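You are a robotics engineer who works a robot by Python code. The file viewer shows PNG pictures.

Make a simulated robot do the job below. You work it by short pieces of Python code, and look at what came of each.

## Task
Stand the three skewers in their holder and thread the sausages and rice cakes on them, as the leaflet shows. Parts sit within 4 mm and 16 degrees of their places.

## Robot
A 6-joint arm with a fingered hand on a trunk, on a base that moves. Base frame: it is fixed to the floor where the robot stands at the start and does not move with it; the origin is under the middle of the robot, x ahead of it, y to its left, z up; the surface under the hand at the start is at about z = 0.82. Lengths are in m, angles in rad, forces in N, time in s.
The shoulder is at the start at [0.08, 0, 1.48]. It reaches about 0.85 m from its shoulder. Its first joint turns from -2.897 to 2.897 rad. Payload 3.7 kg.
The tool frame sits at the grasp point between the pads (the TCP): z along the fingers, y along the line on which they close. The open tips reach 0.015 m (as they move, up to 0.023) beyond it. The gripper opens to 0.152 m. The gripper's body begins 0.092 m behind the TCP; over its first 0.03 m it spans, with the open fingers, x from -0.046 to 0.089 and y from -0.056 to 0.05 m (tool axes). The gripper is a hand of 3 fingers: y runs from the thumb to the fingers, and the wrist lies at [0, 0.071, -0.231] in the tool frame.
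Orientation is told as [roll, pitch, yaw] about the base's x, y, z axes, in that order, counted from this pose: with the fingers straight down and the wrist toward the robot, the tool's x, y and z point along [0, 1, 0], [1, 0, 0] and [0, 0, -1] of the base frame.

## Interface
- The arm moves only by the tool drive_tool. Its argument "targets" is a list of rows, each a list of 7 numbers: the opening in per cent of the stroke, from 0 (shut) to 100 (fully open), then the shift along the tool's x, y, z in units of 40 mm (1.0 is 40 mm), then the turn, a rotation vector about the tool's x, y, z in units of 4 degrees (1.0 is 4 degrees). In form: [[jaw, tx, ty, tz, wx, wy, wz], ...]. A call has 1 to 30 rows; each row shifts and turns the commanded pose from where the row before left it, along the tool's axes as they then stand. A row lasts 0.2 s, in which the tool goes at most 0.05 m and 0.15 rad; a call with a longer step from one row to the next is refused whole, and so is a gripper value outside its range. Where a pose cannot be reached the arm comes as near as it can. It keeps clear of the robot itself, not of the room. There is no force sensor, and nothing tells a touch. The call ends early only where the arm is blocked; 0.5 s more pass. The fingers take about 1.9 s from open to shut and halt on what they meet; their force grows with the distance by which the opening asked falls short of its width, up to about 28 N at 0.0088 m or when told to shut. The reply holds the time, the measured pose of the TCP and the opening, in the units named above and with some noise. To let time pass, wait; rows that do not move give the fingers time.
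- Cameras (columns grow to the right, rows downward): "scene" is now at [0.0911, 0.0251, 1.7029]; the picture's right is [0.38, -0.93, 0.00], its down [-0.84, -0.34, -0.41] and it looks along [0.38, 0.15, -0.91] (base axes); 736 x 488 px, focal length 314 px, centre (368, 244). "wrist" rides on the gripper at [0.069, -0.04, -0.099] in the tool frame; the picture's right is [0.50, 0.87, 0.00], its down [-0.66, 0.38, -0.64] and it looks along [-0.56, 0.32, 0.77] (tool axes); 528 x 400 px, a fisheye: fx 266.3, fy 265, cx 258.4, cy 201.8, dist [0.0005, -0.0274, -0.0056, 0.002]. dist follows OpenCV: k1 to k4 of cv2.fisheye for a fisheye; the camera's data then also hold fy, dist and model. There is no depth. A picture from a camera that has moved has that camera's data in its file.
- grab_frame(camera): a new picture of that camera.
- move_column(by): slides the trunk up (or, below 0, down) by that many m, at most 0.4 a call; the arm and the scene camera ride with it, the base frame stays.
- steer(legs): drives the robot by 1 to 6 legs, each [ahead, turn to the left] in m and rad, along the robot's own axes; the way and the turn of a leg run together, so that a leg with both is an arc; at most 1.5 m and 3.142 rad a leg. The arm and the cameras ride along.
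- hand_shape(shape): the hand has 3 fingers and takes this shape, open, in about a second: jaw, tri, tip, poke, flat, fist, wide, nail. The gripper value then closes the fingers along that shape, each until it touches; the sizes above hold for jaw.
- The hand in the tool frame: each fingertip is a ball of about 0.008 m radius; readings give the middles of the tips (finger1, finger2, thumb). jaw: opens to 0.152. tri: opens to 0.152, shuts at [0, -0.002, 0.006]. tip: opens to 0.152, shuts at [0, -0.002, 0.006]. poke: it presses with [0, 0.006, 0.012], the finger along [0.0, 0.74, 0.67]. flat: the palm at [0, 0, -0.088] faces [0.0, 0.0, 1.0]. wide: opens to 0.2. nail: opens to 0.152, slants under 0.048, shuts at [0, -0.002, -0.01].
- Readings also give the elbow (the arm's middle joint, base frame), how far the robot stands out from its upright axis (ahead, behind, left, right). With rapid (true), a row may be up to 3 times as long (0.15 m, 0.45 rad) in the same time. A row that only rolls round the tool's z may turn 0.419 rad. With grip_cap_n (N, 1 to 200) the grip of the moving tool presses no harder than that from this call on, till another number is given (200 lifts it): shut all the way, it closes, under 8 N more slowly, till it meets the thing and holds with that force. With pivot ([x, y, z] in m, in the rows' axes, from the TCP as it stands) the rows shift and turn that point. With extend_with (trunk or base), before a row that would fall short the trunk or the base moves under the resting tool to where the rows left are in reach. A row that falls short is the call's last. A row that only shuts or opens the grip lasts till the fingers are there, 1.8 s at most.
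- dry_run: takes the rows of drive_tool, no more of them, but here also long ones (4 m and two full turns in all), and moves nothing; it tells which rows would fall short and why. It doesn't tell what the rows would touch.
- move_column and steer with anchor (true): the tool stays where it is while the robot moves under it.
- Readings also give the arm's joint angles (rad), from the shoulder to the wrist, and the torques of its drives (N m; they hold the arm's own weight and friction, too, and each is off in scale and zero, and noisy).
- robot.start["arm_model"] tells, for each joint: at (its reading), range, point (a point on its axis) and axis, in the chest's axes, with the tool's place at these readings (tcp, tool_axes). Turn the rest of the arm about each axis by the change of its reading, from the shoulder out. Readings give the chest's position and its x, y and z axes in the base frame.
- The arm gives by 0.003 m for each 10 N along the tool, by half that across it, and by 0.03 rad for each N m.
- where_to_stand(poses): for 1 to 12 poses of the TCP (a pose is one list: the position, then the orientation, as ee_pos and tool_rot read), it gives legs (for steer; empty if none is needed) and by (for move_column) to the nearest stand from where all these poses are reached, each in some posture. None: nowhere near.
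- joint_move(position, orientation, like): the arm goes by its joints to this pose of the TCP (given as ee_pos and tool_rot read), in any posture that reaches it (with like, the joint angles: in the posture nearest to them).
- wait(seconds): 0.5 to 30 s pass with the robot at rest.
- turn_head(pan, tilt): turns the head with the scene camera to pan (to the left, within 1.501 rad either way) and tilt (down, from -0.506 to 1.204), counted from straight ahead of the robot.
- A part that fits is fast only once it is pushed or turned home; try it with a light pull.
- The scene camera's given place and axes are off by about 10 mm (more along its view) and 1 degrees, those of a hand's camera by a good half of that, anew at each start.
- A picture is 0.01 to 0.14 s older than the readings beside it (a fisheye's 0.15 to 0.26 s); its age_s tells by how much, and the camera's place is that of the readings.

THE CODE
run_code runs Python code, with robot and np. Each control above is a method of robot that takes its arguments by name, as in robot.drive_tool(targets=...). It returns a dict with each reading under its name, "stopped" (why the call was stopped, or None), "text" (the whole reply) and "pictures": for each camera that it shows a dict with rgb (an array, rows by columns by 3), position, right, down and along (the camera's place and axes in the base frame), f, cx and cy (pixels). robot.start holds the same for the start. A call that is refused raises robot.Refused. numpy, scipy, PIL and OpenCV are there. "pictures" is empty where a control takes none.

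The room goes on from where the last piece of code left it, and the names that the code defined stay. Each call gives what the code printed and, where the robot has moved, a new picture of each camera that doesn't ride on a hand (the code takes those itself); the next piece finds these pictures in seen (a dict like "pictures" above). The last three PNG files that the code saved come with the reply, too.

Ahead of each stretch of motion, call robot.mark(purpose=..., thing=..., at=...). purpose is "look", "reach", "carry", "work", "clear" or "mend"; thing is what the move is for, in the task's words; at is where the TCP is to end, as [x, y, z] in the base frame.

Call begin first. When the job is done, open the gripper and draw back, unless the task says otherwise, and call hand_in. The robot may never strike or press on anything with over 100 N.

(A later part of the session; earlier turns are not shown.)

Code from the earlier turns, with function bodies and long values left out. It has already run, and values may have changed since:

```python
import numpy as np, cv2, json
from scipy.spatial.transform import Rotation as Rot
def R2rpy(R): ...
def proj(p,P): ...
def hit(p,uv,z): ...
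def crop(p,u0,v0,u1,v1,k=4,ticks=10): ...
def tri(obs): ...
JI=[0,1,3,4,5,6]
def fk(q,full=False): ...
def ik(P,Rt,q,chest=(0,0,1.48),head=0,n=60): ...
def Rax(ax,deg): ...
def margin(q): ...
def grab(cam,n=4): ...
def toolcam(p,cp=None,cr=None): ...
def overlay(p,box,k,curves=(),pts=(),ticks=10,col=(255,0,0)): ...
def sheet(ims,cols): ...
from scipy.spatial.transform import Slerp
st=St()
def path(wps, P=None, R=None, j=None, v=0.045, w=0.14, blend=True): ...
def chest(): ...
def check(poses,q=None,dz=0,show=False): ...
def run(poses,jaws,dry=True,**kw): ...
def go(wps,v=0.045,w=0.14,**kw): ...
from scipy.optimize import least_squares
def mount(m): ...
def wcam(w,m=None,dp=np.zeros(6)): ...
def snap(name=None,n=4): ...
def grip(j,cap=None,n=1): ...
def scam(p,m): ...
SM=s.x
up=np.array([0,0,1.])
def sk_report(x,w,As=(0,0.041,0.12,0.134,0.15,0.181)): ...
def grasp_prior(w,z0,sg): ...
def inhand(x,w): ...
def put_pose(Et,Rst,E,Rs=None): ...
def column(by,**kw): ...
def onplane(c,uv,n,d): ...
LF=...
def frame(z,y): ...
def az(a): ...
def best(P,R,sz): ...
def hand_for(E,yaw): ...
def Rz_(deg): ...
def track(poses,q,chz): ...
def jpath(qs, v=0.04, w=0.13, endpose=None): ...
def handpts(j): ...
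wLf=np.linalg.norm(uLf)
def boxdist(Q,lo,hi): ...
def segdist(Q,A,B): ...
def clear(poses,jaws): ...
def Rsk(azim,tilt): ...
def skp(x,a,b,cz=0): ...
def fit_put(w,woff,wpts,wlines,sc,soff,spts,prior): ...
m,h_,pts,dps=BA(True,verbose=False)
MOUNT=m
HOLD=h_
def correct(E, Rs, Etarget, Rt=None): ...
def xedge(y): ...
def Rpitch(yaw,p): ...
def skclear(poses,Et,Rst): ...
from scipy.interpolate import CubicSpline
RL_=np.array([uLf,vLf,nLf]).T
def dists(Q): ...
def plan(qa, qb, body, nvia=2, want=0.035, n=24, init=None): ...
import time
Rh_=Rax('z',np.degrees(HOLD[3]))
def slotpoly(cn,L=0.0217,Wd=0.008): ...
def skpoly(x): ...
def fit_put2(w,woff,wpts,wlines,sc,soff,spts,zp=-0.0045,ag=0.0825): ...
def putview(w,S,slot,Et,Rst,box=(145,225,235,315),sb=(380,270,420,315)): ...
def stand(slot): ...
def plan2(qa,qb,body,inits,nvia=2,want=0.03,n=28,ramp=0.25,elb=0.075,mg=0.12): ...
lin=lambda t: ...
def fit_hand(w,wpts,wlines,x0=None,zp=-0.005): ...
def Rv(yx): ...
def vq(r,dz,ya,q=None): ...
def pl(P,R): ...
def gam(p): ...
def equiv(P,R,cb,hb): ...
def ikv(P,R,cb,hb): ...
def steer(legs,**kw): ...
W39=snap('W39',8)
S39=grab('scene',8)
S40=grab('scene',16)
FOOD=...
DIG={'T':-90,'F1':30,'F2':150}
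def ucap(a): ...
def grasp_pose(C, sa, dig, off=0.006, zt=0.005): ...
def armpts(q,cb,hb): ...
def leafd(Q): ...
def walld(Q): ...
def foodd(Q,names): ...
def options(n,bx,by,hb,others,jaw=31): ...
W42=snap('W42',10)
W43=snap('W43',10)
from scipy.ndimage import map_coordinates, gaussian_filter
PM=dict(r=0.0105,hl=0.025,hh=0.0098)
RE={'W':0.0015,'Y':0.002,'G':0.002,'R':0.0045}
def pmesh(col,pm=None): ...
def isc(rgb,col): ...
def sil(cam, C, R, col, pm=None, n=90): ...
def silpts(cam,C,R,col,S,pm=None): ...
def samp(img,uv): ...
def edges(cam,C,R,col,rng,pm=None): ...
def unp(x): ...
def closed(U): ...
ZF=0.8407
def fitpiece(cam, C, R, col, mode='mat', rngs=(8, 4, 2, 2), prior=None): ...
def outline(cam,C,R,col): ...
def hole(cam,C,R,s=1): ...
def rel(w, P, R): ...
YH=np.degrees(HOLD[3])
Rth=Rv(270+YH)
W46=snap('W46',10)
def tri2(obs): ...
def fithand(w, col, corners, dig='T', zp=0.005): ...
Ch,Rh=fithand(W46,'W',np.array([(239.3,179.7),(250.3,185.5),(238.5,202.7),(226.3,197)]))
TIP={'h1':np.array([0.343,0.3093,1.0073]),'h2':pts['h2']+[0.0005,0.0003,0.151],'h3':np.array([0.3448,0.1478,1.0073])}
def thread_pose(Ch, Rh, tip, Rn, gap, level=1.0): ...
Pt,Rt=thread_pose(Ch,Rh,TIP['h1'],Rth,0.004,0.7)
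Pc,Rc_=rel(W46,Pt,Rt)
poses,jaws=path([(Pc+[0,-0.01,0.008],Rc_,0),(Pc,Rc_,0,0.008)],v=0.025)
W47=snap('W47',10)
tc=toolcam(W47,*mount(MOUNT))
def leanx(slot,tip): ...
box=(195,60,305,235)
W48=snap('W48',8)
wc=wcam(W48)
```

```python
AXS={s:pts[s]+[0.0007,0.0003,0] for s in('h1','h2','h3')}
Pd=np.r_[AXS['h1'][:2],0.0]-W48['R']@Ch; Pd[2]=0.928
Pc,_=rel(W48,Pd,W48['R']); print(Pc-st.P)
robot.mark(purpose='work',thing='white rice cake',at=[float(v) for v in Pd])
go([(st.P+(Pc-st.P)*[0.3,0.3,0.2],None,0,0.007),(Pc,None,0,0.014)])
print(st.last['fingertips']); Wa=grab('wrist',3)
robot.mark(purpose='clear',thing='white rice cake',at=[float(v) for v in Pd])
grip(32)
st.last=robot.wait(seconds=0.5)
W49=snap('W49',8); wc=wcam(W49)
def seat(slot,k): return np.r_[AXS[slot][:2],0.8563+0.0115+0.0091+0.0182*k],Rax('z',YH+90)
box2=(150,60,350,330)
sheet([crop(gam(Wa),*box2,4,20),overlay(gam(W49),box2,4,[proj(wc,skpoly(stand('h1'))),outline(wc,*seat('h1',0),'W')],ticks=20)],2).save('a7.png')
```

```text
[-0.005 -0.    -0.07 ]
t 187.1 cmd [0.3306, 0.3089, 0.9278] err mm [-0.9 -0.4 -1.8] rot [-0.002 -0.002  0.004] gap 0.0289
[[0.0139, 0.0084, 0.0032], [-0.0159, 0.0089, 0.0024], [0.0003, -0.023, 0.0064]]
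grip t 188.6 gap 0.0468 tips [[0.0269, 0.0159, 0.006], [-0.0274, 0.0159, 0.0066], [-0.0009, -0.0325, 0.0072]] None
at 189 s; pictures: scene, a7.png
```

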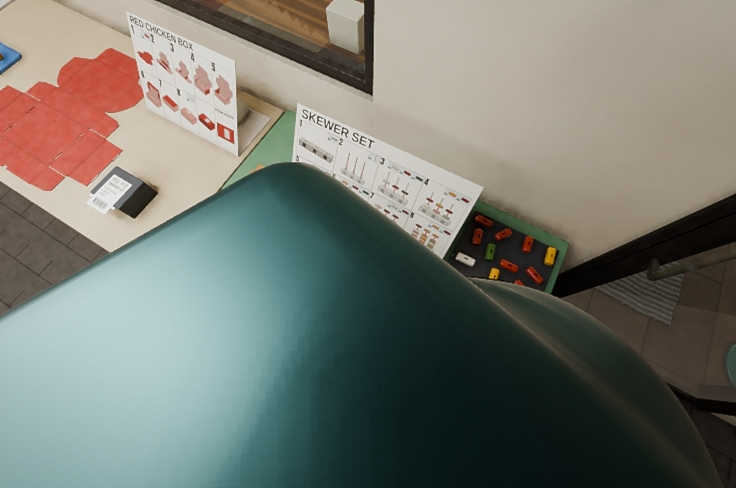

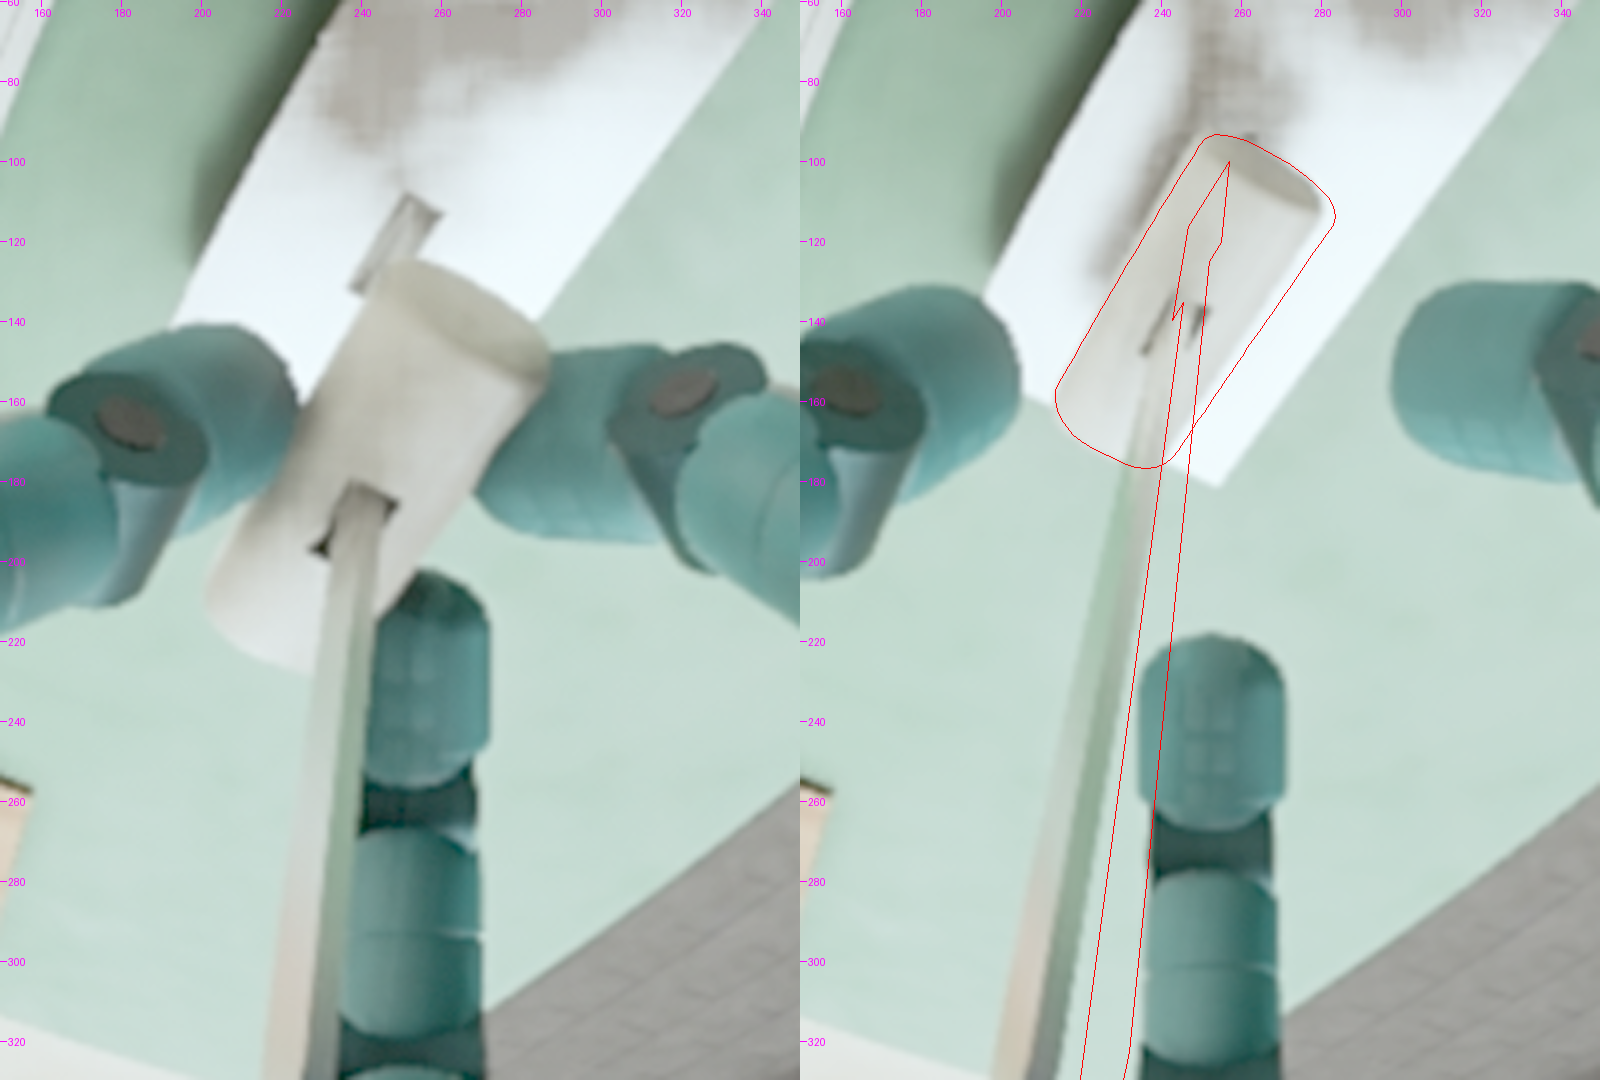

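```python
del FOOD['W4']; STACK={'h1':['W'],'h2':[],'h3':[]}
Pu=np.array([st.P[0]+0.004,st.P[1],1.030])
robot.mark(purpose='clear',thing='white rice cake',at=[float(v) for v in Pu])
go([(Pu,Rth,32,0.028)])
st.last=robot.wait(seconds=0.5)
W50=snap('W50',8); wc=wcam(W50)
def tipview(w,slots,fn,h=14,k=12):
    wc=wcam(w); ims=[]
    for s in slots:
        u,v=np.round(np.ravel(proj(wc,TIP[s]))).astype(int); print(s,'pred',np.ravel(proj(wc,TIP[s])).round(1))
        if h<u<528-h and h<v<400-h: ims.append(overlay(w,(u-h,v-h,u+h,v+h),k,pts=[np.ravel(proj(wc,TIP[s]))],ticks=5))
    if fn: sheet(ims,len(ims)).save(fn)
    return ims
tipview(W50,['h1','h2'],'b1.png')
for n in list(FOOD):
    o=[]
    for w in (W42,W43):
        try:
            C,R,k,md=fitpiece(wcam(w),[*FOOD[n][:2],ZF],Rax('z',FOOD[n][2]),n[0],rngs=(5,3,2)); o.append((C[:2].round(4).tolist(),round(float(np.degrees(np.arctan2(R[1,0],R[0,0]))),1),k,round(md,2)))
        except Exception as e: o.append(None)
    print(n,np.round(FOOD[n],3),o)
overlay(gam(W42),(60,140,330,400),5,[outline(wcam(W42),np.array([*FOOD[n][:2],ZF]),Rax('z',FOOD[n][2]),n[0]) for n in FOOD]+[proj(wcam(W42),np.array([LF['BR']+(LF['TR']-LF['BR'])*t for t in np.linspace(0,1,20)]))],ticks=20,col=(0,255,255)).save('b2.png')
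```

```text
t 190.4 cmd [0.3346, 0.3089, 1.03] err mm [-2.1 -0.2 -1.2] rot [ 0.001 -0.001 -0.001] gap 0.0469
h1 pred [236.1 157.7]
h2 pred [340.9  29.3]
R1 [ 0.71  -0.014 94.   ] [([0.7088, -0.01], 140.8, 62, 0.71), ([0.6827, -0.0078], 30.2, 41, 0.31)]
R2 [ 0.652 -0.016 10.   ] [([0.6466, -0.0179], 15.0, 76, 0.57), ([0.646, -0.0192], 16.2, 62, 0.35)]
numpy/_core/fromnumeric.py:3860: RuntimeWarning: Mean of empty slice.
  return _methods._mean(a, axis=axis, dtype=dtype,
numpy/_core/_methods.py:144: RuntimeWarning: invalid value encountered in scalar divide
  ret = ret.dtype.type(ret / rcount)
R3 [  0.701  -0.078 -30.   ] [([0.6927, -0.0788], -30.8, 90, 0.35), ([0.7522, -0.1009], 160.3, 0, nan)]
R4 [ 0.714 -0.154  3.   ] [([0.7048, -0.1533], 6.0, 90, 0.57), ([0.7089, -0.1552], -0.9, 62, 0.29)]
R5 [ 0.62  -0.136 95.   ] [([0.613, -0.1336], 94.3, 90, 0.18), ([0.6148, -0.1325], 93.8, 66, 0.17)]
R6 [ 0.637 -0.21  70.   ] [([0.6274, -0.2072], 65.7, 39, 0.25), ([0.6301, -0.2067], 67.4, 84, 0.14)]
R7 [ 0.58  -0.194 70.   ] [([0.5734, -0.1928], 71.6, 63, 0.29), ([0.575, -0.1924], 71.2, 81, 0.13)]
R8 [  0.443  -0.074 -28.993] [([0.4434, -0.0734], -25.0, 90, 1.13), ([0.4433, -0.0741], -29.3, 24, 0.17)]
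Y1 [ 0.716 -0.224  5.   ] [([0.716, -0.224], 5.0, 0, nan), ([0.7102, -0.2225], 10.5, 90, 0.23)]
Y2 [ 0.558 -0.112 10.329] [([0.5577, -0.1121], 10.6, 90, 0.11), ([0.559, -0.1111], 10.5, 32, 0.16)]
Y3 [ 0.478 -0.027  3.355] [([0.4776, -0.0267], 3.2, 89, 0.33), ([0.4868, -0.0387], 56.2, 53, 0.61)]
Y4 [ 0.513 -0.238 14.   ] [([0.4847, -0.2275], 52.5, 3, 0.0), ([0.5089, -0.2363], 15.6, 59, 0.25)]
W1 [ 0.568 -0.021 96.   ] [([0.563, -0.0192], 97.0, 90, 0.2), ([0.5651, -0.018], 96.0, 53, 0.37)]
W2 [ 0.495 -0.096 89.728] [([0.4952, -0.0958], 90.1, 90, 0.15), ([0.4962, -0.0959], 89.7, 70, 0.15)]
W3 [ 0.519 -0.179 54.543] [([0.5194, -0.179], 54.8, 90, 0.3), ([0.5202, -0.1797], 53.9, 57, 0.33)]
G1 [ 0.63  -0.072  8.   ] [([0.6222, -0.0717], 15.3, 90, 0.19), ([0.6204, -0.0753], 12.6, 26, 0.34)]
G2 [  0.454  -0.139 -60.588] [([0.454, -0.1395], -60.7, 86, 0.37), ([0.454, -0.1386], -60.4, 53, 0.32)]
at 191 s; pictures: scene, b1.png, b2.png
```

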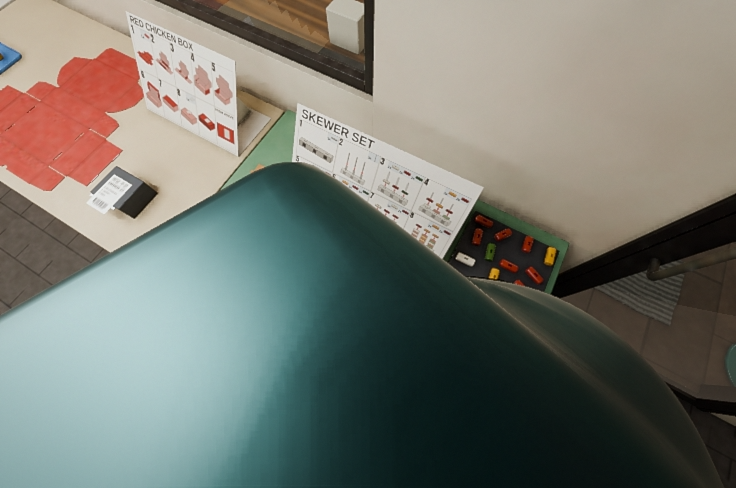

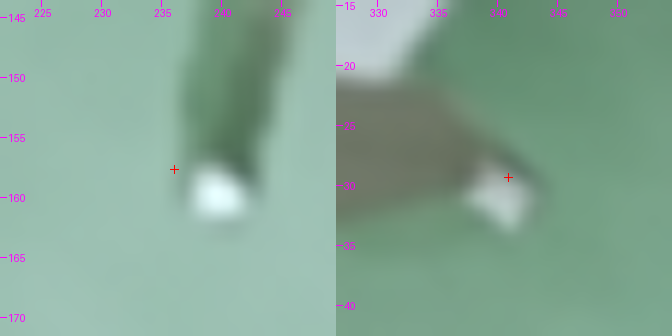

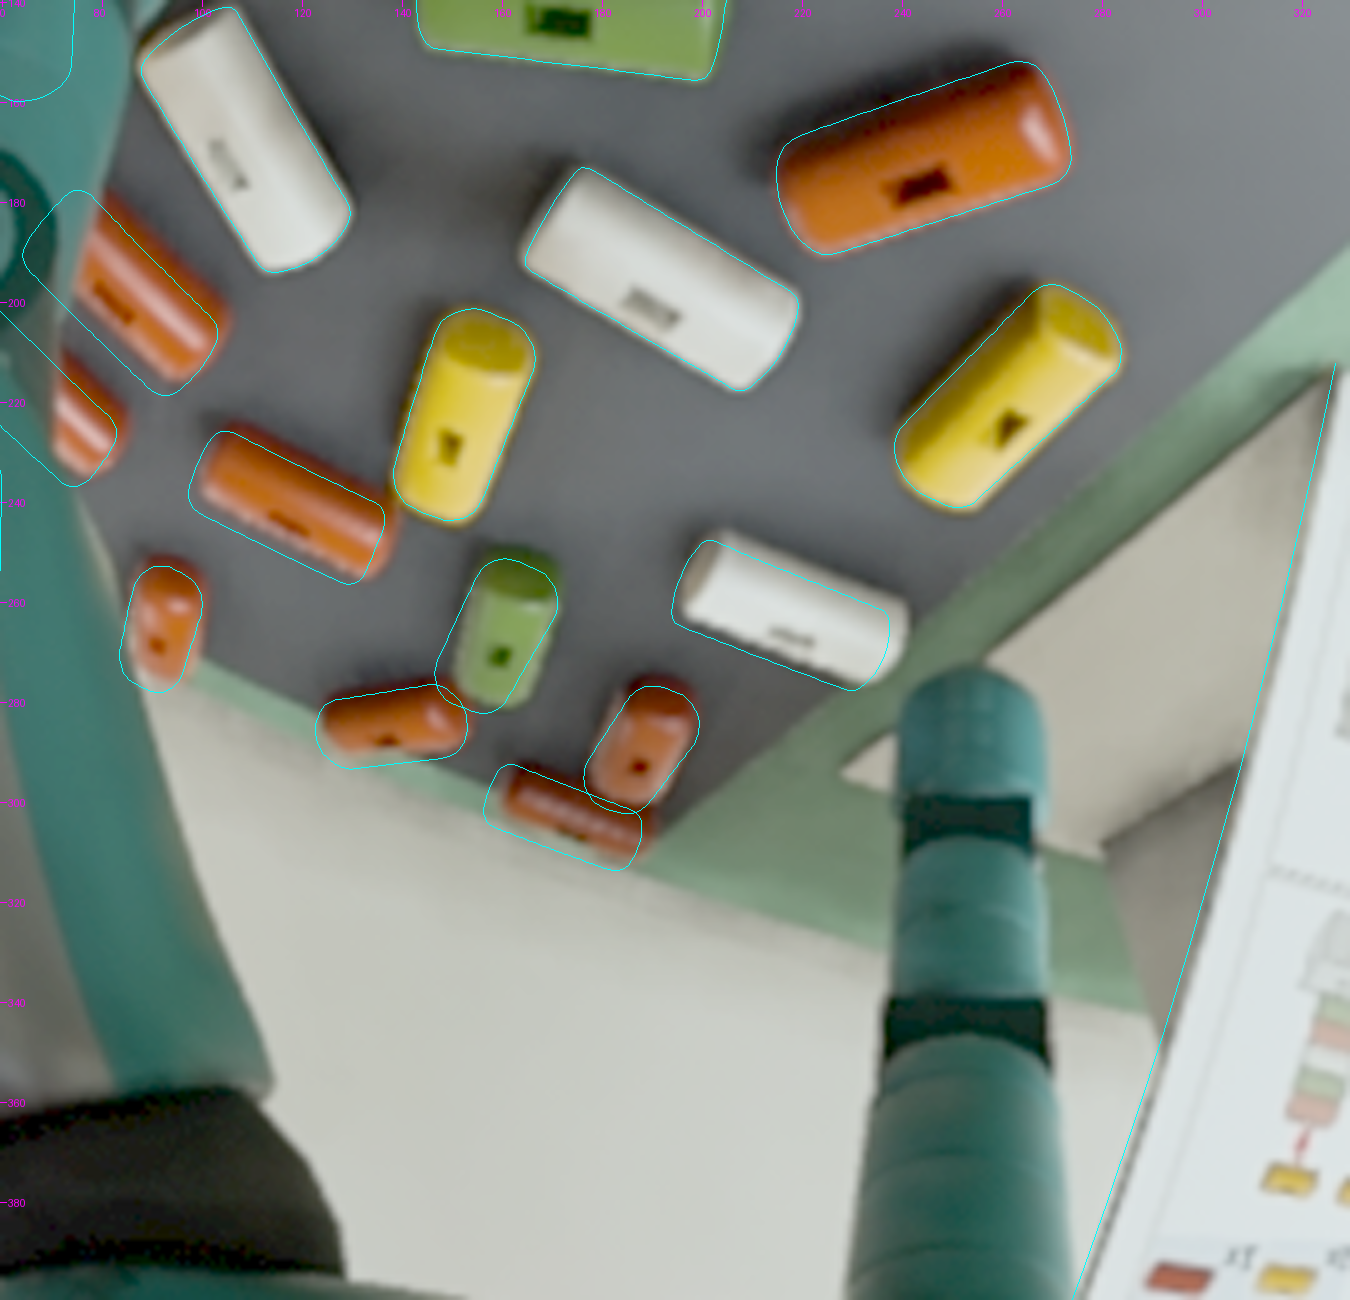

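```python
wc=wcam(W50)
for s,uv in (('h1',(239.7,159.8)),('h2',(340.2,31))):
    TIP[s]=hit(wc,np.array(uv),1.0073); print(s,TIP[s].round(4).tolist(),((TIP[s]-AXS[s])[:2]*1000).round(1))
FOOD.update({'R1':[0.704,-0.0115,94],'R2':[0.6465,-0.018,15],'R3':[0.693,-0.079,-30.5],'R4':[0.706,-0.1535,5],'R5':[0.6135,-0.133,94],'R6':[0.629,-0.207,67],'R7':[0.574,-0.1926,71.3],'R8':[0.443,-0.0742,-29],'Y1':[0.709,-0.2225,9],'Y4':[0.5085,-0.2363,15.6],'W1':[0.5635,-0.019,96.7],'G1':[0.622,-0.072,14],'G2':[0.454,-0.139,-60.6]})
print('back edge',[hit(wcam(W42),np.array(uv),0.82).round(3).tolist() for uv in [(103,272.5),(200,313),(288,342)]])
print('wall by scene',[hit(scam(S40,SM),np.array(uv),0.82).round(3).tolist() for uv in [(232,174),(455,187.5),(528,191)]])
def leafd(Q):
    L=(Q-LF['BL'])@RL_; return np.minimum(boxdist(L,[0,0,-0.003],[wLf+0.001,0.342,0.0]),boxdist(Q,[0.47,0.10,0.8],[0.70,0.45,1.0]))
def roomd(Q,skip=()):
    d=[boxdist((Q-[0.123,0.5,0])@Rh_,[0,-0.81,0.785],[0.66,0.235,0.82]),boxdist(Q,[0.38,-0.26,0.8],[0.75,0.01,0.8317]),
       boxdist((Q-[HOLD[0],HOLD[1],0])@Rh_,[-0.028,-0.12,0.8],[0.028,0.12,0.856]),leafd(Q),walld(Q),foodd(Q,[n for n in FOOD if n not in skip])]
    for s in AXS:
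        d.append(segdist(Q,AXS[s],TIP[s])-0.003)
        if STACK[s]: d.append(boxdist((Q-AXS[s])@Rh_,[-0.014,-0.026,0],[0.014,0.026,0.012+0.0182*len(STACK[s])]))
    return np.array(d)
def heldpts(dig):
    u=ucap(DIG[dig]); ax=np.cross(u,[0,0,1.]); return np.array([np.r_[u*0.0065+[0,0,0.005]+ax*t,0.0105] for t in (-0.017,0,0.017)])
def allpts(q,H,cb,hb):
    p,R,pp,ax=fk(q,True); Rz=Rax('z',np.degrees(hb)); P=Rz@p+cb; R=Rz@R
    S,E,Wr=[Rz@pp[i]+cb for i in (1,2,4)]; a6=Rz@ax[4]
    o=[np.r_[S+(E-S)*t,0.07] for t in (0.6,1)]+[np.r_[E+(Wr-E)*t,0.055] for t in (0.25,0.5,0.75)]+[np.r_[Wr+a6*s*0.02,0.046] for s in(-1,1)]
    return np.vstack([np.c_[P+H[:,:3]@R.T,H[:,3]],o]),P,R,pp[2]
def plan3(qa,qb,H,inits,want=0.025,n=30,ramp=(0.3,0.3),skip=(),mg=0.08,tiltw=0.3,nvia=None):
    nvia=len(inits[0]); ts=np.linspace(0,1,nvia+2); tt=np.linspace(0,1,n); cb,hb=chest()
    def qs(x):
        V=np.zeros((nvia,7)); V[:,JI]=x.reshape(nvia,6); return CubicSpline(ts,np.vstack([qa,V,qb]),bc_type='natural')(tt)
    def ev(Q):
        A=[allpts(q,H,cb,hb) for q in Q]; X=np.array([a[0] for a in A]); d=(roomd(X[...,:3].reshape(-1,3),skip).min(0).reshape(len(Q),-1)-X[...,3]).min(1)
        return d,np.array([a[1] for a in A]),np.array([a[2][:2,2] for a in A]),np.array([a[3] for a in A])
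    c0,c1=ev([qa,qb])[0]; lim=np.minimum(want,np.minimum(c0+tt*ramp[0],c1+(1-tt)*ramp[1]))
    def f(x):
        Q=qs(x); d,Ps,tl,el=ev(Q)
        return np.r_[np.diff(Q[:,JI],axis=0).ravel()*0.4,np.diff(Ps,axis=0).ravel()*4,np.maximum(0,lim-d)*40,tl.ravel()*tiltw*0.2,np.maximum(0,0.03-el[:,0])*30,np.maximum(0,np.minimum(mg,min(margin(qa),margin(qb)))-np.array([margin(q) for q in Q]))*5,np.maximum(0,np.abs(Q[:,6])-2.97)*5]
    res=[least_squares(f,np.array([q[JI] for q in x0]).ravel(),max_nfev=25) for x0 in inits]
    s=min(res,key=lambda s:s.cost); Q=qs(s.x); d,Ps,tl,el=ev(Q)
    print('cost',[round(float(s.cost),3) for s in res],'len %.2f/%.2f'%(np.linalg.norm(np.diff(Ps,axis=0),axis=1).sum(),np.linalg.norm(Ps[-1]-Ps[0])),'tilt %.0f'%np.degrees(np.arcsin(np.linalg.norm(tl,axis=1).max())),'clear',np.round(d*1000).astype(int).tolist()); return Q,d
def travel(Pe,Re,qe,H,pre=(),post=(),skip=(),want=0.025,v=0.045):
    # poses from the commanded pose by way of 'pre' offsets, a planned swing, and 'post' offsets to (Pe,Re)
    cb,hb=chest(); qn=np.array(st.last['joint angles']); qs0=[qn]; qs1=[qe]
    for d in pre: q,e=ik(st.P+d,st.R,qs0[-1],cb,hb); assert e<2e-3,('pre',e); qs0.append(q)
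    for d in post[::-1]: q,e=ik(Pe+d,Re,qs1[0],cb,hb); assert e<2e-3,('post',e); qs1.insert(0,q)
    qa,qb=qs0[-1],qs1[0]; L=lambda t:qa+(qb-qa)*t
    inits=[[L(t)+np.array(d)*np.sin(np.pi*t) for t in (0.25,0.5,0.75)] for d in ([0,0,0,0.25,0,0,0],[0,-0.25,0,0.45,0,-0.25,0])]
    Q,d=plan3(qa,qb,H,inits,want=want,skip=skip)
    roll=abs(qb[6]-qa[6])>2.5
    poses=jpath(qs0[:-1]+list(Q)+qs1[1:],endpose=(Pe,Re),v=v,w=0.27 if roll else 0.14)
    return poses,roll,d
cb,hb=chest()
x,y,a=FOOD['R8']; Pg,Rg=grasp_pose([x,y,ZF],a-90,'T',0.0063,0.0065); Ppre=Pg+[0,0,0.03]; m,qe=ikv(Ppre,Rg,cb,hb); print(m,qe)
t0=time.time(); poses,roll,d=travel(Ppre,Rg,qe,handpts(32),post=[np.array([0,0,0.02])]); print(time.time()-t0,len(poses),roll)
print(check(poses,show=True))
```

```text
h1 [0.3408, 0.3094, 1.0073] [4.5 1.3]
h2 [0.3409, 0.229, 1.0073] [-0.5  0.9]
back edge [[0.755, -0.132, 0.82], [0.745, 0.055, 0.82], [0.752, 0.285, 0.82]]
wall by scene [[0.718, 0.765, 0.82], [0.771, -0.018, 0.82], [0.792, -0.264, 0.82]]
0.13314524085306267 [-0.318  0.019  0.     1.569 -0.648 -1.874 -1.219]
cost [0.096, 0.079] len 0.45/0.42 tilt 15 clear [18, 24, 25, 28, 31, 37, 43, 39, 38, 35, 29, 26, 25, 25, 25, 26, 33, 44, 54, 54, 49, 48, 53, 58, 49, 45, 48, 49, 41, 35]
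6.344501256942749 18 False
[0.336 0.268 1.047] [-1.66  0.    2.23 -0.76 -1.83 -2.23] 0.17 [0.19 0.04 1.14]
[0.342 0.227 1.06 ] [-1.62 -0.1   2.38 -0.8  -1.85 -2.23] 0.16 [0.18 0.01 1.14]
[0.348 0.193 1.061] [-1.52 -0.16  2.46 -0.78 -1.87 -2.19] 0.1 [ 0.17 -0.01  1.14]
[0.352 0.173 1.056] [-1.42 -0.2   2.49 -0.73 -1.89 -2.13] 0.08 [ 0.16 -0.02  1.14]
[0.355 0.156 1.05 ] [-1.31 -0.22  2.49 -0.67 -1.9  -2.07] 0.07 [ 0.15 -0.03  1.14]
[0.358 0.143 1.043] [-1.21 -0.24  2.49 -0.62 -1.91 -2.01] 0.07 [ 0.14 -0.03  1.14]
[0.361 0.13  1.036] [-1.11 -0.26  2.48 -0.58 -1.92 -1.95] 0.08 [ 0.14 -0.03  1.14]
[0.365 0.116 1.03 ] [-1.02 -0.27  2.47 -0.55 -1.93 -1.89] 0.08 [ 0.13 -0.03  1.14]
[0.369 0.102 1.023] [-0.93 -0.28  2.45 -0.53 -1.93 -1.82] 0.07 [ 0.12 -0.03  1.14]
[0.374 0.087 1.015] [-0.85 -0.29  2.43 -0.53 -1.93 -1.75] 0.07 [ 0.12 -0.02  1.14]
[0.381 0.07  1.006] [-0.77 -0.3   2.39 -0.54 -1.93 -1.69] 0.07 [ 0.12 -0.02  1.14]
[0.388 0.052 0.995] [-0.7  -0.29  2.35 -0.55 -1.93 -1.62] 0.07 [ 0.12 -0.01  1.14]
[0.397 0.033 0.981] [-0.64 -0.27  2.28 -0.58 -1.93 -1.55] 0.08 [ 0.12 -0.01  1.14]
[0.407 0.013 0.964] [-0.57 -0.24  2.18 -0.6  -1.93 -1.49] 0.08 [ 0.13 -0.    1.14]
[ 0.419 -0.008  0.945] [-0.5  -0.18  2.05 -0.62 -1.93 -1.42] 0.08 [0.15 0.   1.14]
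[ 0.431 -0.03   0.925] [-0.43 -0.11  1.91 -0.64 -1.93 -1.36] 0.08 [0.17 0.01 1.14]
[ 0.442 -0.055  0.906] [-0.36 -0.03  1.74 -0.65 -1.93 -1.3 ] 0.07 [0.2  0.01 1.14]
[ 0.446 -0.069  0.877] [-0.32  0.02  1.57 -0.65 -1.87 -1.22] 0.13 [0.22 0.01 1.14]
{'margin': np.float64(0.07), 'maxstep': np.float64(0.18), 'elbowz': np.float64(1.136), 'q': array([-0.32,  0.02,  0.  ,  1.57, -0.65, -1.87, -1.22])}
at 191 s; pictures: none, as the robot has not moved
```

```python
def isc(rgb,col):
    r,g,b=[rgb[...,i]+1.0 for i in range(3)]
    if col=='W': return (np.minimum(np.minimum(r,g),b)>50)&(r>0.85*g)&(b>0.62*r)
    if col=='Y': return (r>40)&(g>0.53*r)&(g<1.0*r)&(b<0.45*r)
    if col=='R': return (r>16)&(g<0.53*r)&(b<0.5*r)
    if col=='G': return (g>14)&(r<0.9*g)&(b<0.58*g)&(b<r*1.05)
    if col=='T': return (r<0.72*g)&(b>0.72*g)
def holepts(cam,C,R,m=5):
    cs=np.array([[a*0.0056,b*0.003,0.0091] for a,b in [(1,1),(1,-1),(-1,-1),(-1,1),(1,1)]]); t=np.linspace(0.2,0.8,m)[:,None]
    return proj(cam,C+np.vstack([cs[i]*(1-t)+cs[i+1]*t for i in range(4)])@R.T)
def holeedges(cam,C,R,rng):
    U=holepts(cam,C,R); K=hole(cam,C,R); T=np.repeat(np.diff(K,axis=0),5,0); N=np.c_[T[:,1],-T[:,0]]; N/=np.linalg.norm(N,axis=1)[:,None]
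    N*=np.sign(np.sum(N*(U-U.mean(0)),1))[:,None]
    ss=np.arange(-rng-1,rng+1.01,0.25); V=samp(255*(cam['rgb']/255.)**0.7,U[:,None]+N[:,None]*ss[None,:,None]).max(2); gr=V[:,8:]-V[:,:-8]; s0=ss[4:-4]
    k=gr.argmax(1); ok=gr.max(1)>12; off=np.zeros(len(U))
    for i in np.where(ok)[0]:
        lo,hi=max(0,k[i]-5),min(len(s0),k[i]+6); wg=np.maximum(0,gr[i,lo:hi]-0.6*gr[i,k[i]]); off[i]=(wg*s0[lo:hi]).sum()/wg.sum()
    return U+N*off[:,None],N,ok
def holeseek(cam,C,R,rng=9):
    # pixel shift of the darkest slot-shaped patch
    img=cam['rgb'].astype(float).max(2); g=lambda a,b:proj(cam,C+np.array([[x*a,y*b,0.0091] for x in np.linspace(-1,1,7) for y in np.linspace(-1,1,5) if a<0.006 or max(abs(x),abs(y))==1])@R.T)
    I,O=g(0.0046,0.0022),g(0.0072,0.0044); best=(-1e9,None)
    for du in range(-rng,rng+1):
        for dv in range(-rng,rng+1):
            f=lambda U:map_coordinates(img,[U[:,1]+dv,U[:,0]+du],order=1); sc=np.percentile(f(O),20)-f(I).mean()
            if sc>best[0]: best=(sc,np.array([du,dv]))
    return best
def fitmat(w,n):
    wc=wcam(w); C=np.array([*FOOD[n][:2],ZF]); R=Rax('z',FOOD[n][2]); col=n[0]
    for it,rng in enumerate((8,5,3,2,2)):
        S,U,N,ok=edges(wc,C,R,col,rng); Uh,Nh,okh=holeedges(wc,C,R,2); okh&=(it>=3)
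        pose=lambda x:(C+[x[0],x[1],0],Rax('z',np.degrees(x[2]/0.02))@R)
        f=lambda x:np.r_[np.sum((silpts(wc,*pose(x),col,S)-U)*N,1)[ok],np.sum((holepts(wc,*pose(x))-Uh)*Nh,1)[okh]]
        s=least_squares(f,np.zeros(3),loss='cauchy' if it>1 else 'soft_l1',f_scale=0.8,x_scale=0.001); C,R=pose(s.x)
    a=float(np.degrees(np.arctan2(R[1,0],R[0,0]))); md=float(np.median(np.abs(s.fun)))
    print(n,'at',C[:2].round(4).tolist(),round(a,1),'moved mm',((C[:2]-FOOD[n][:2])*1000).round(1),round(a-FOOD[n][2],1),'n',ok.sum(),okh.sum(),'res %.2f'%md)
    u,v=np.round(np.ravel(proj(wc,C))).astype(int)
    return C,a,md,overlay(gam(w),(u-65,v-65,u+65,v+65),4,[outline(wc,C,R,col),hole(wc,C,R)],ticks=0,col=(0,255,255))
def mk(p,thing,P): robot.mark(purpose=p,thing=thing,at=[float(v) for v in P])
THING={'W':'white rice cake','Y':'yellow rice cake','R':'red sausage','G':'green piece'}
def settle(name,n=8):
    st.last=robot.wait(seconds=0.5); return snap(name,n)
mk('reach',THING['R'],Pg)
run(poses,32)
Wp=settle('pR8'); C,a,md,im=fitmat(Wp,'R8'); im.save('b3.png')
```

```text
t 194.9 cmd [0.4461, -0.0687, 0.8772] err mm [ 0.1 -0.8 -1. ] rot [ 0.001 -0.005 -0.002] gap 0.0469
R8 at [0.4448, -0.0756] -28.9 moved mm [ 1.8 -1.4] 0.1 n 90 20 res 0.32
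at 195 s; pictures: scene, b3.png
```

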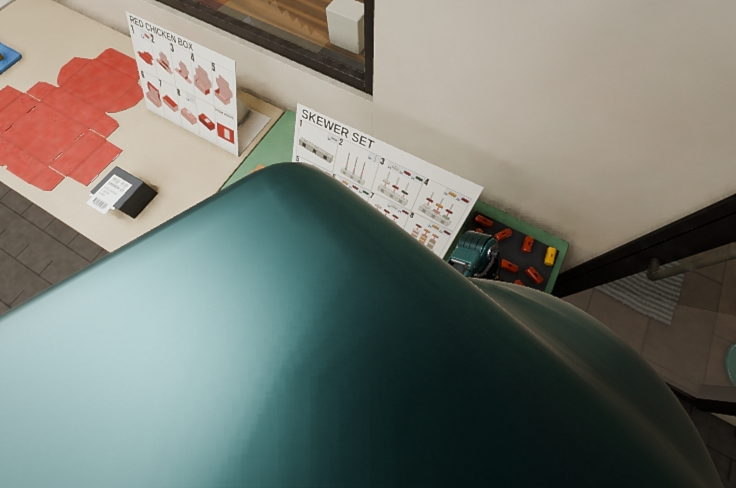

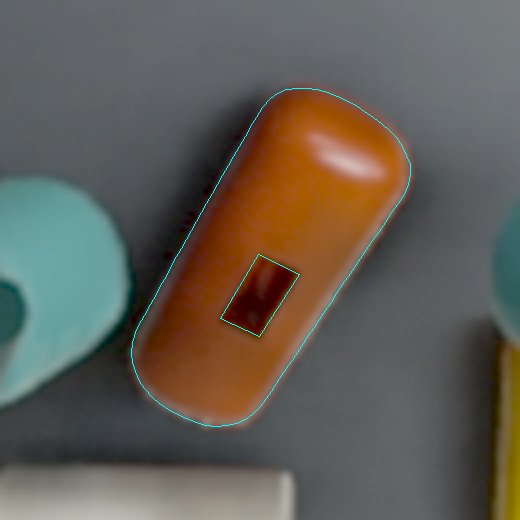

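```python
THSA={'T':0,'F1':0,'F2':180}
def nomhand(dig):
    u=ucap(DIG[dig]); return u*0.0063+[0,0,0.0058],np.array([np.cross(u,[0,0,-1.]),u,[0,0,-1.]]).T
def fithand(w,col,dig,init=None,zp=0.0058,seek=True):
    tc=toolcam(w,*mount(MOUNT)); C0,R0_=nomhand(dig); u=ucap(DIG[dig])
    pose=lambda x:(x[:3],R0_@Rot.from_rotvec(x[3:]/0.02).as_matrix())
    x=np.r_[C0,0,0,0] if init is None else np.r_[init[0],Rot.from_matrix(R0_.T@init[1]).as_rotvec()*0.02]
    if seek:
        sc,duv=holeseek(tc,*pose(x)); top=x[:3]+pose(x)[1][:,2]*0.0091; x[:3]+=np.ravel(hit(tc,np.ravel(proj(tc,top))+duv,top[2]))-top
    for it,rng in enumerate((4,3,2,2)):
        C,R=pose(x); S,U,N,ok=edges(tc,C,R,col,rng+2); M=pmesh(col); ok&=np.abs((M[S[0]]*(1-S[2][:,None])+M[S[1]]*S[2][:,None])[:,0])>0.017
        Uh,Nh,okh=holeedges(tc,C,R,min(rng,3))
        def f(x):
            C,R=pose(x); return np.r_[np.sum((silpts(tc,C,R,col,S)-U)*N,1)[ok]*0.5,np.sum((holepts(tc,C,R)-Uh)*Nh,1)[okh],(x[2]-zp)/0.0006,x[3]/0.02/0.08,x[4]/0.02/0.03]
        s=least_squares(f,x,loss='soft_l1',f_scale=0.7,x_scale=0.001); x=s.x
    C,R=pose(x); print('in hand mm',(C*1000).round(1),'roll,pitch,yaw',np.degrees(x[3:]/0.02).round(1),'n',ok.sum(),okh.sum(),'res %.2f'%np.median(np.abs(s.fun)),'bottom',((C-R[:,2]*0.0091)*1000).round(1))
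    return C,R
def handview(w,job,k=5):
    wc=wcam(w); tc=toolcam(w,*mount(MOUNT)); box=(185,60,325,245)
    return sheet([crop(gam(w),*box,k,10),overlay(gam(w),box,k,[proj(wc,skpoly(leanx(job['slot'],TIP[job['slot']]))),outline(tc,job['Ch'],job['Rh'],job['n'][0]),hole(tc,job['Ch'],job['Rh']),hole(tc,job['Ch'],job['Rh'],-1)],ticks=0,col=(255,0,255))],2)
def pick(job,w,C,a,jaw=32,dyaw=0,tilt=None):
    n=job['n']; FOOD[n]=[C[0],C[1],a]; Pg,Rg=gpose(job); Pc,Rc=rel(w,Pg,Rg)
    H=handpts(jaw); Q=Pg+H[:,:3]@Rg.T; d=(roomd(Q,(n,))-H[:,3]).min(1); print('clear mm table,mat,holder,leaflet,wall,food',(d[:6]*1000).round(1)); assert d[3:6].min()>-0.003
    mk('reach',THING[n[0]],Pg); go([(Pc+[0,0,0.014],Rc,jaw,0.012),(Pc,Rc,jaw,0.007)])
    grip(0,4,n=2); del FOOD[n]
def gpose(job):
    x,y,a=FOOD[job['n']]; C=np.array([x,y,ZF]); P,R=grasp_pose(C,a+job['side']+job.get('dyaw',0),job['dig'],0.0063,0.0065)
    if 'tilt' in job: T=Rot.from_rotvec(np.radians(job['tilt'])).as_matrix(); P,R=C+T@(P-C)+[0,0,job.get('dz',0)],T@R
    return P,R
def carry(job,gap=0.007):
    dig,slot=job['dig'],job['slot']; Rn=grasp_pose(np.zeros(3),THSA[dig]+YH,dig)[1]
    if 'Rh' not in job: job['Ch'],job['Rh']=nomhand(dig)
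    Pt,Rt=thread_pose(job['Ch'],job['Rh'],TIP[slot],Rn,gap); mk('carry',THING[job['n'][0]],Pt)
    up_=1.478-st.last['chest position'][2]; pre=[np.array([0,0,0.012]),np.array([0,0,0.028])]
    if up_>0.01: column(up_); pre=[] if up_>0.028 else pre[:1]
    cb,hb=chest(); m,qe=ikv(Pt,Rt,cb,hb); assert m>0.02,m
    poses,roll,d=travel(Pt,Rt,qe,np.vstack([handpts(20),heldpts(dig)]),pre=pre,post=[np.array([0,0,0.006])],want=0.022)
    run2(poses,0,roll)
    w=settle('t'+job['n']); print(st.last['fingertips']); job['Ch'],job['Rh']=fithand(w,job['n'][0],dig,init=(job['Ch'],job['Rh'])); job['w']=w
    return handview(w,job)
def run2(poses,jaws,roll):
    # small steps at both ends, so that the swing starts and ends softly
    mid=lambda A,B:((A[0]+B[0])/2,Slerp([0,1],Rot.from_matrix([A[1],B[1]]))(0.5).as_matrix())
    poses=[mid((st.P,st.R),poses[0])]+poses[:-1]+[mid(poses[-2],poses[-1]),poses[-1]]
    if not hasattr(jaws,'__len__'): jaws=[jaws]*len(poses)
    return run(poses,jaws,**(dict(rapid=True) if roll else {}))
J=dict(n='R8',dig='T',side=-90,slot='h2')
pick(J,Wp,C,a); carry(J).save('b4.png')
```

```text
clear mm table,mat,holder,leaflet,wall,food [ 12.2   0.5 129.2  39.1 238.2  -3.7]
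Traceback (most recent call last):
  File "code129", line 48, in <module>
    pick(J,Wp,C,a); carry(J).save('b4.png')
    ~~~~^^^^^^^^^^
  File "code129", line 23, in pick
    H=handpts(jaw); Q=Pg+H[:,:3]@Rg.T; d=(roomd(Q,(n,))-H[:,3]).min(1); print('clear mm table,mat,holder,leaflet,wall,food',(d[:6]*1000).round(1)); assert d[3:6].min()>-0.003
                                                                                                                                                           ^^^^^^^^^^^^^^^^^^^
AssertionError
at 195 s; pictures: none, as the robot has not moved
```

```python
def piecedist(Q,x,y,a,col):
    L=(Q-[x,y,ZF])@Rax('z',a); re=RE[col]; rad=np.hypot(L[:,1],L[:,2])-(PM['r']-re); ax=np.abs(L[:,0])-(PM['hl']-re)
    return np.hypot(np.maximum(rad,0),np.maximum(ax,0))+np.minimum(np.maximum(rad,ax),0)-re
def digclear(P,R,jaw,n):
    H=handpts(jaw)[:27].copy(); H[:,3]-=0.0008; Q=P+H[:,:3]@R.T
    own=(piecedist(Q,*FOOD[n],n[0])-H[:,3]).reshape(3,9).min(1)
    oth=np.min([piecedist(Q,*FOOD[k],k[0])-H[:,3] for k in FOOD if k!=n]+[np.ones(27)],0).reshape(3,9).min(1)
    return own,oth
def bestopen(job):
    Pg,Rg=gpose(job); u=Rg@ucap(DIG[job['dig']]); u[2]=0; v=np.cross(u,up); best=None
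    for jaw in range(24,34):
        for du in np.arange(-3,3.1,0.5)*1e-3:
            for dv in np.arange(-3,3.1,1)*1e-3:
                own,oth=digclear(Pg+u*du+v*dv,Rg,jaw,job['n']); sc=min(own.min(),oth.min()+0.0005,0.003)-0.15*abs(du)-0.15*abs(dv)-1e-5*jaw
                if best is None or sc>best[0]: best=(sc,jaw,u*du+v*dv,own,oth)
    print('open',best[1],'shift',(best[2]*1000).round(1),'own',(best[3]*1000).round(1),'others',(best[4]*1000).round(1)); return best[1],best[2],min(best[3].min(),best[4].min())
print([np.round(x*1000,1) for x in digclear(*gpose(J),32,'R8')]); bestopen(J)
wc=wcam(Wp)
overlay(gam(Wp),(100,40,420,330),3,[outline(wc,np.array([*FOOD[n][:2],ZF]),Rax('z',FOOD[n][2]),n[0]) for n in ('R8','W2','Y3','G2')],ticks=0,col=(255,0,255)).save('b5.png')
```

```text
[array([5.1, 5.1, 6.8]), array([14.9, -4.9,  9.3])]
open 26 shift [-2.4  1.9  0. ] own [3.1 1.5 1.8] others [15.4  1.  13.7]
at 195 s; pictures: b5.png
```

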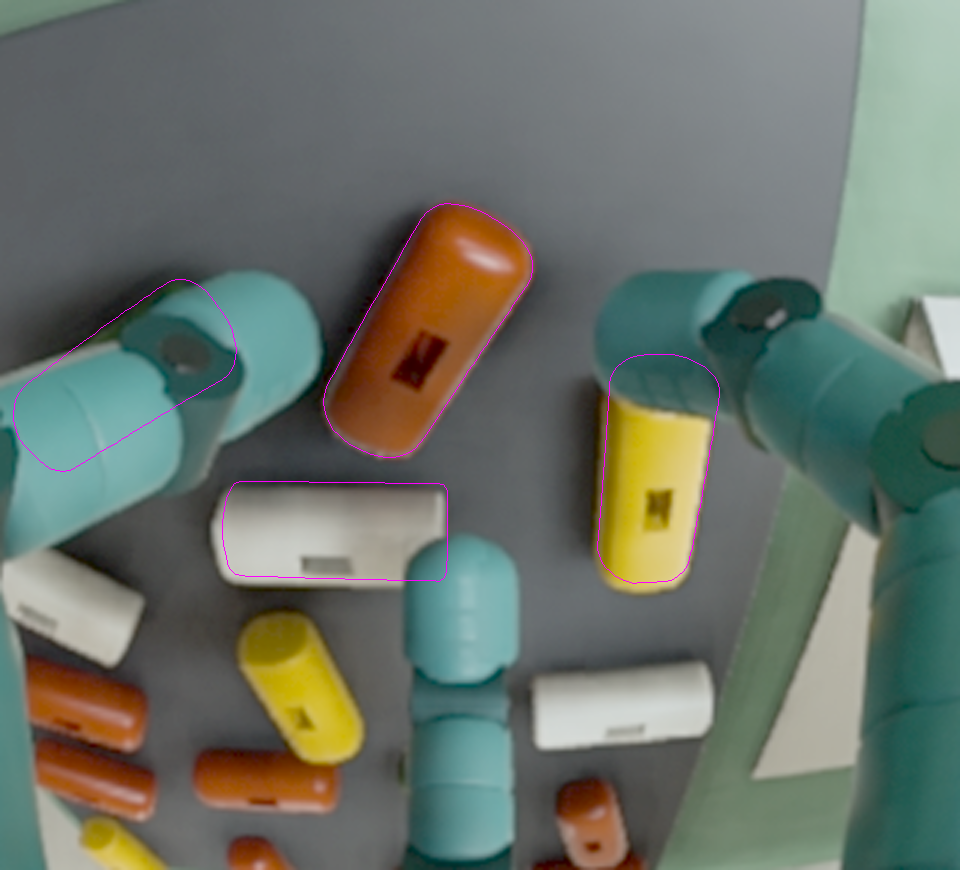

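```python
import io,contextlib
def refit(w,n):
    C,a,md,im=fitmat(w,n); sh=C[:2]-FOOD[n][:2]; FOOD[n]=[C[0],C[1],a]
    for k in FOOD:
        if k==n or np.hypot(FOOD[k][0]-C[0],FOOD[k][1]-C[1])>0.095: continue
        old=list(FOOD[k]); FOOD[k]=[old[0]+sh[0],old[1]+sh[1],old[2]]
        try:
            u,v=np.ravel(proj(wcam(w),np.array([*FOOD[k][:2],ZF])))
            if not(20<u<508 and 20<v<380): continue
            C2,R2_,cnt,md2=fitpiece(wcam(w),[*FOOD[k][:2],ZF],Rax('z',old[2]),k[0],rngs=(3,2,2)); a2=float(np.degrees(np.arctan2(R2_[1,0],R2_[0,0]))); a2=old[2]+(a2-old[2]+90)%180-90
            if cnt>45 and md2<0.5 and np.linalg.norm(C2[:2]-FOOD[k][:2])<0.004 and abs(a2-old[2])<5: FOOD[k]=[C2[0],C2[1],a2]; print('  ',k,((C2[:2]-old[:2])*1000).round(1),round(a2-old[2],1))
        except Exception: pass
    return md,im
def pick(job,w):
    n=job['n']; jaw,sh,cl=bestopen(job); assert cl>0.0002,cl
    Pg,Rg=gpose(job); Pg=Pg+sh; Pc,Rc=rel(w,Pg,Rg)
    H=handpts(jaw); d=(roomd(Pg+H[:,:3]@Rg.T,(n,))-H[:,3]).min(1); print('clear mm mat,leaflet,wall',(d[[1,3,4]]*1000).round(1)); assert d[3:5].min()>0.002
    mk('reach',THING[n[0]],Pg); go([(Pc+[0,0,0.02],Rc,jaw,0.004),(Pc+[0,0,0.012],Rc,jaw,0.008),(Pc,Rc,jaw,0.006)])
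    grip(0,4,n=2); del FOOD[n]
FOOD['R8']=[0.443,-0.0742,-29]; refit(Wp,'R8')
pick(J,Wp); carry(J).save('b4.png')
```

```text
R8 at [0.4448, -0.0756] -28.9 moved mm [ 1.8 -1.4] 0.1 n 90 20 res 0.32
   Y3 [ 2.7 -0.7] 1.2
   W2 [ 2.2 -2.1] 0.2
open 29 shift [-1.9  2.8  0. ] own [5.9 3.9 3. ] others [18.2  2.4 15.3]
clear mm mat,leaflet,wall [  0.5  39.3 239.9]
t 197.0 cmd [0.4459, -0.0672, 0.8473] err mm [0.  0.7 0.9] rot [ 0.     0.003 -0.002] gap 0.0432
grip t 197.9 gap 0.0266 tips [[0.0195, 0.0107, 0.0067], [-0.0205, 0.0116, 0.0076], [-0.0002, -0.0231, 0.0072]] None
cost [0.073, 0.057] len 0.39/0.35 tilt 12 clear [23, 26, 28, 35, 44, 40, 38, 39, 44, 48, 39, 33, 32, 34, 40, 47, 46, 39, 34, 31, 32, 33, 35, 36, 37, 38, 32, 24, 19, 9]
t 202.2 cmd [0.3346, 0.2286, 1.0292] err mm [-0.3 -0.6 -0.7] rot [-0.005 -0.002  0.   ] gap 0.0266
[[0.017, 0.0097, 0.0049], [-0.0179, 0.0112, 0.0045], [-0.0008, -0.02, 0.0057]]
in hand mm [-3.3 -2.9 13.1] roll,pitch,yaw [-0.1  5.9 -2.7] n 38 20 res 0.33 bottom [-4.2 -2.9 22.2]
at 203 s; pictures: scene, b4.png
```

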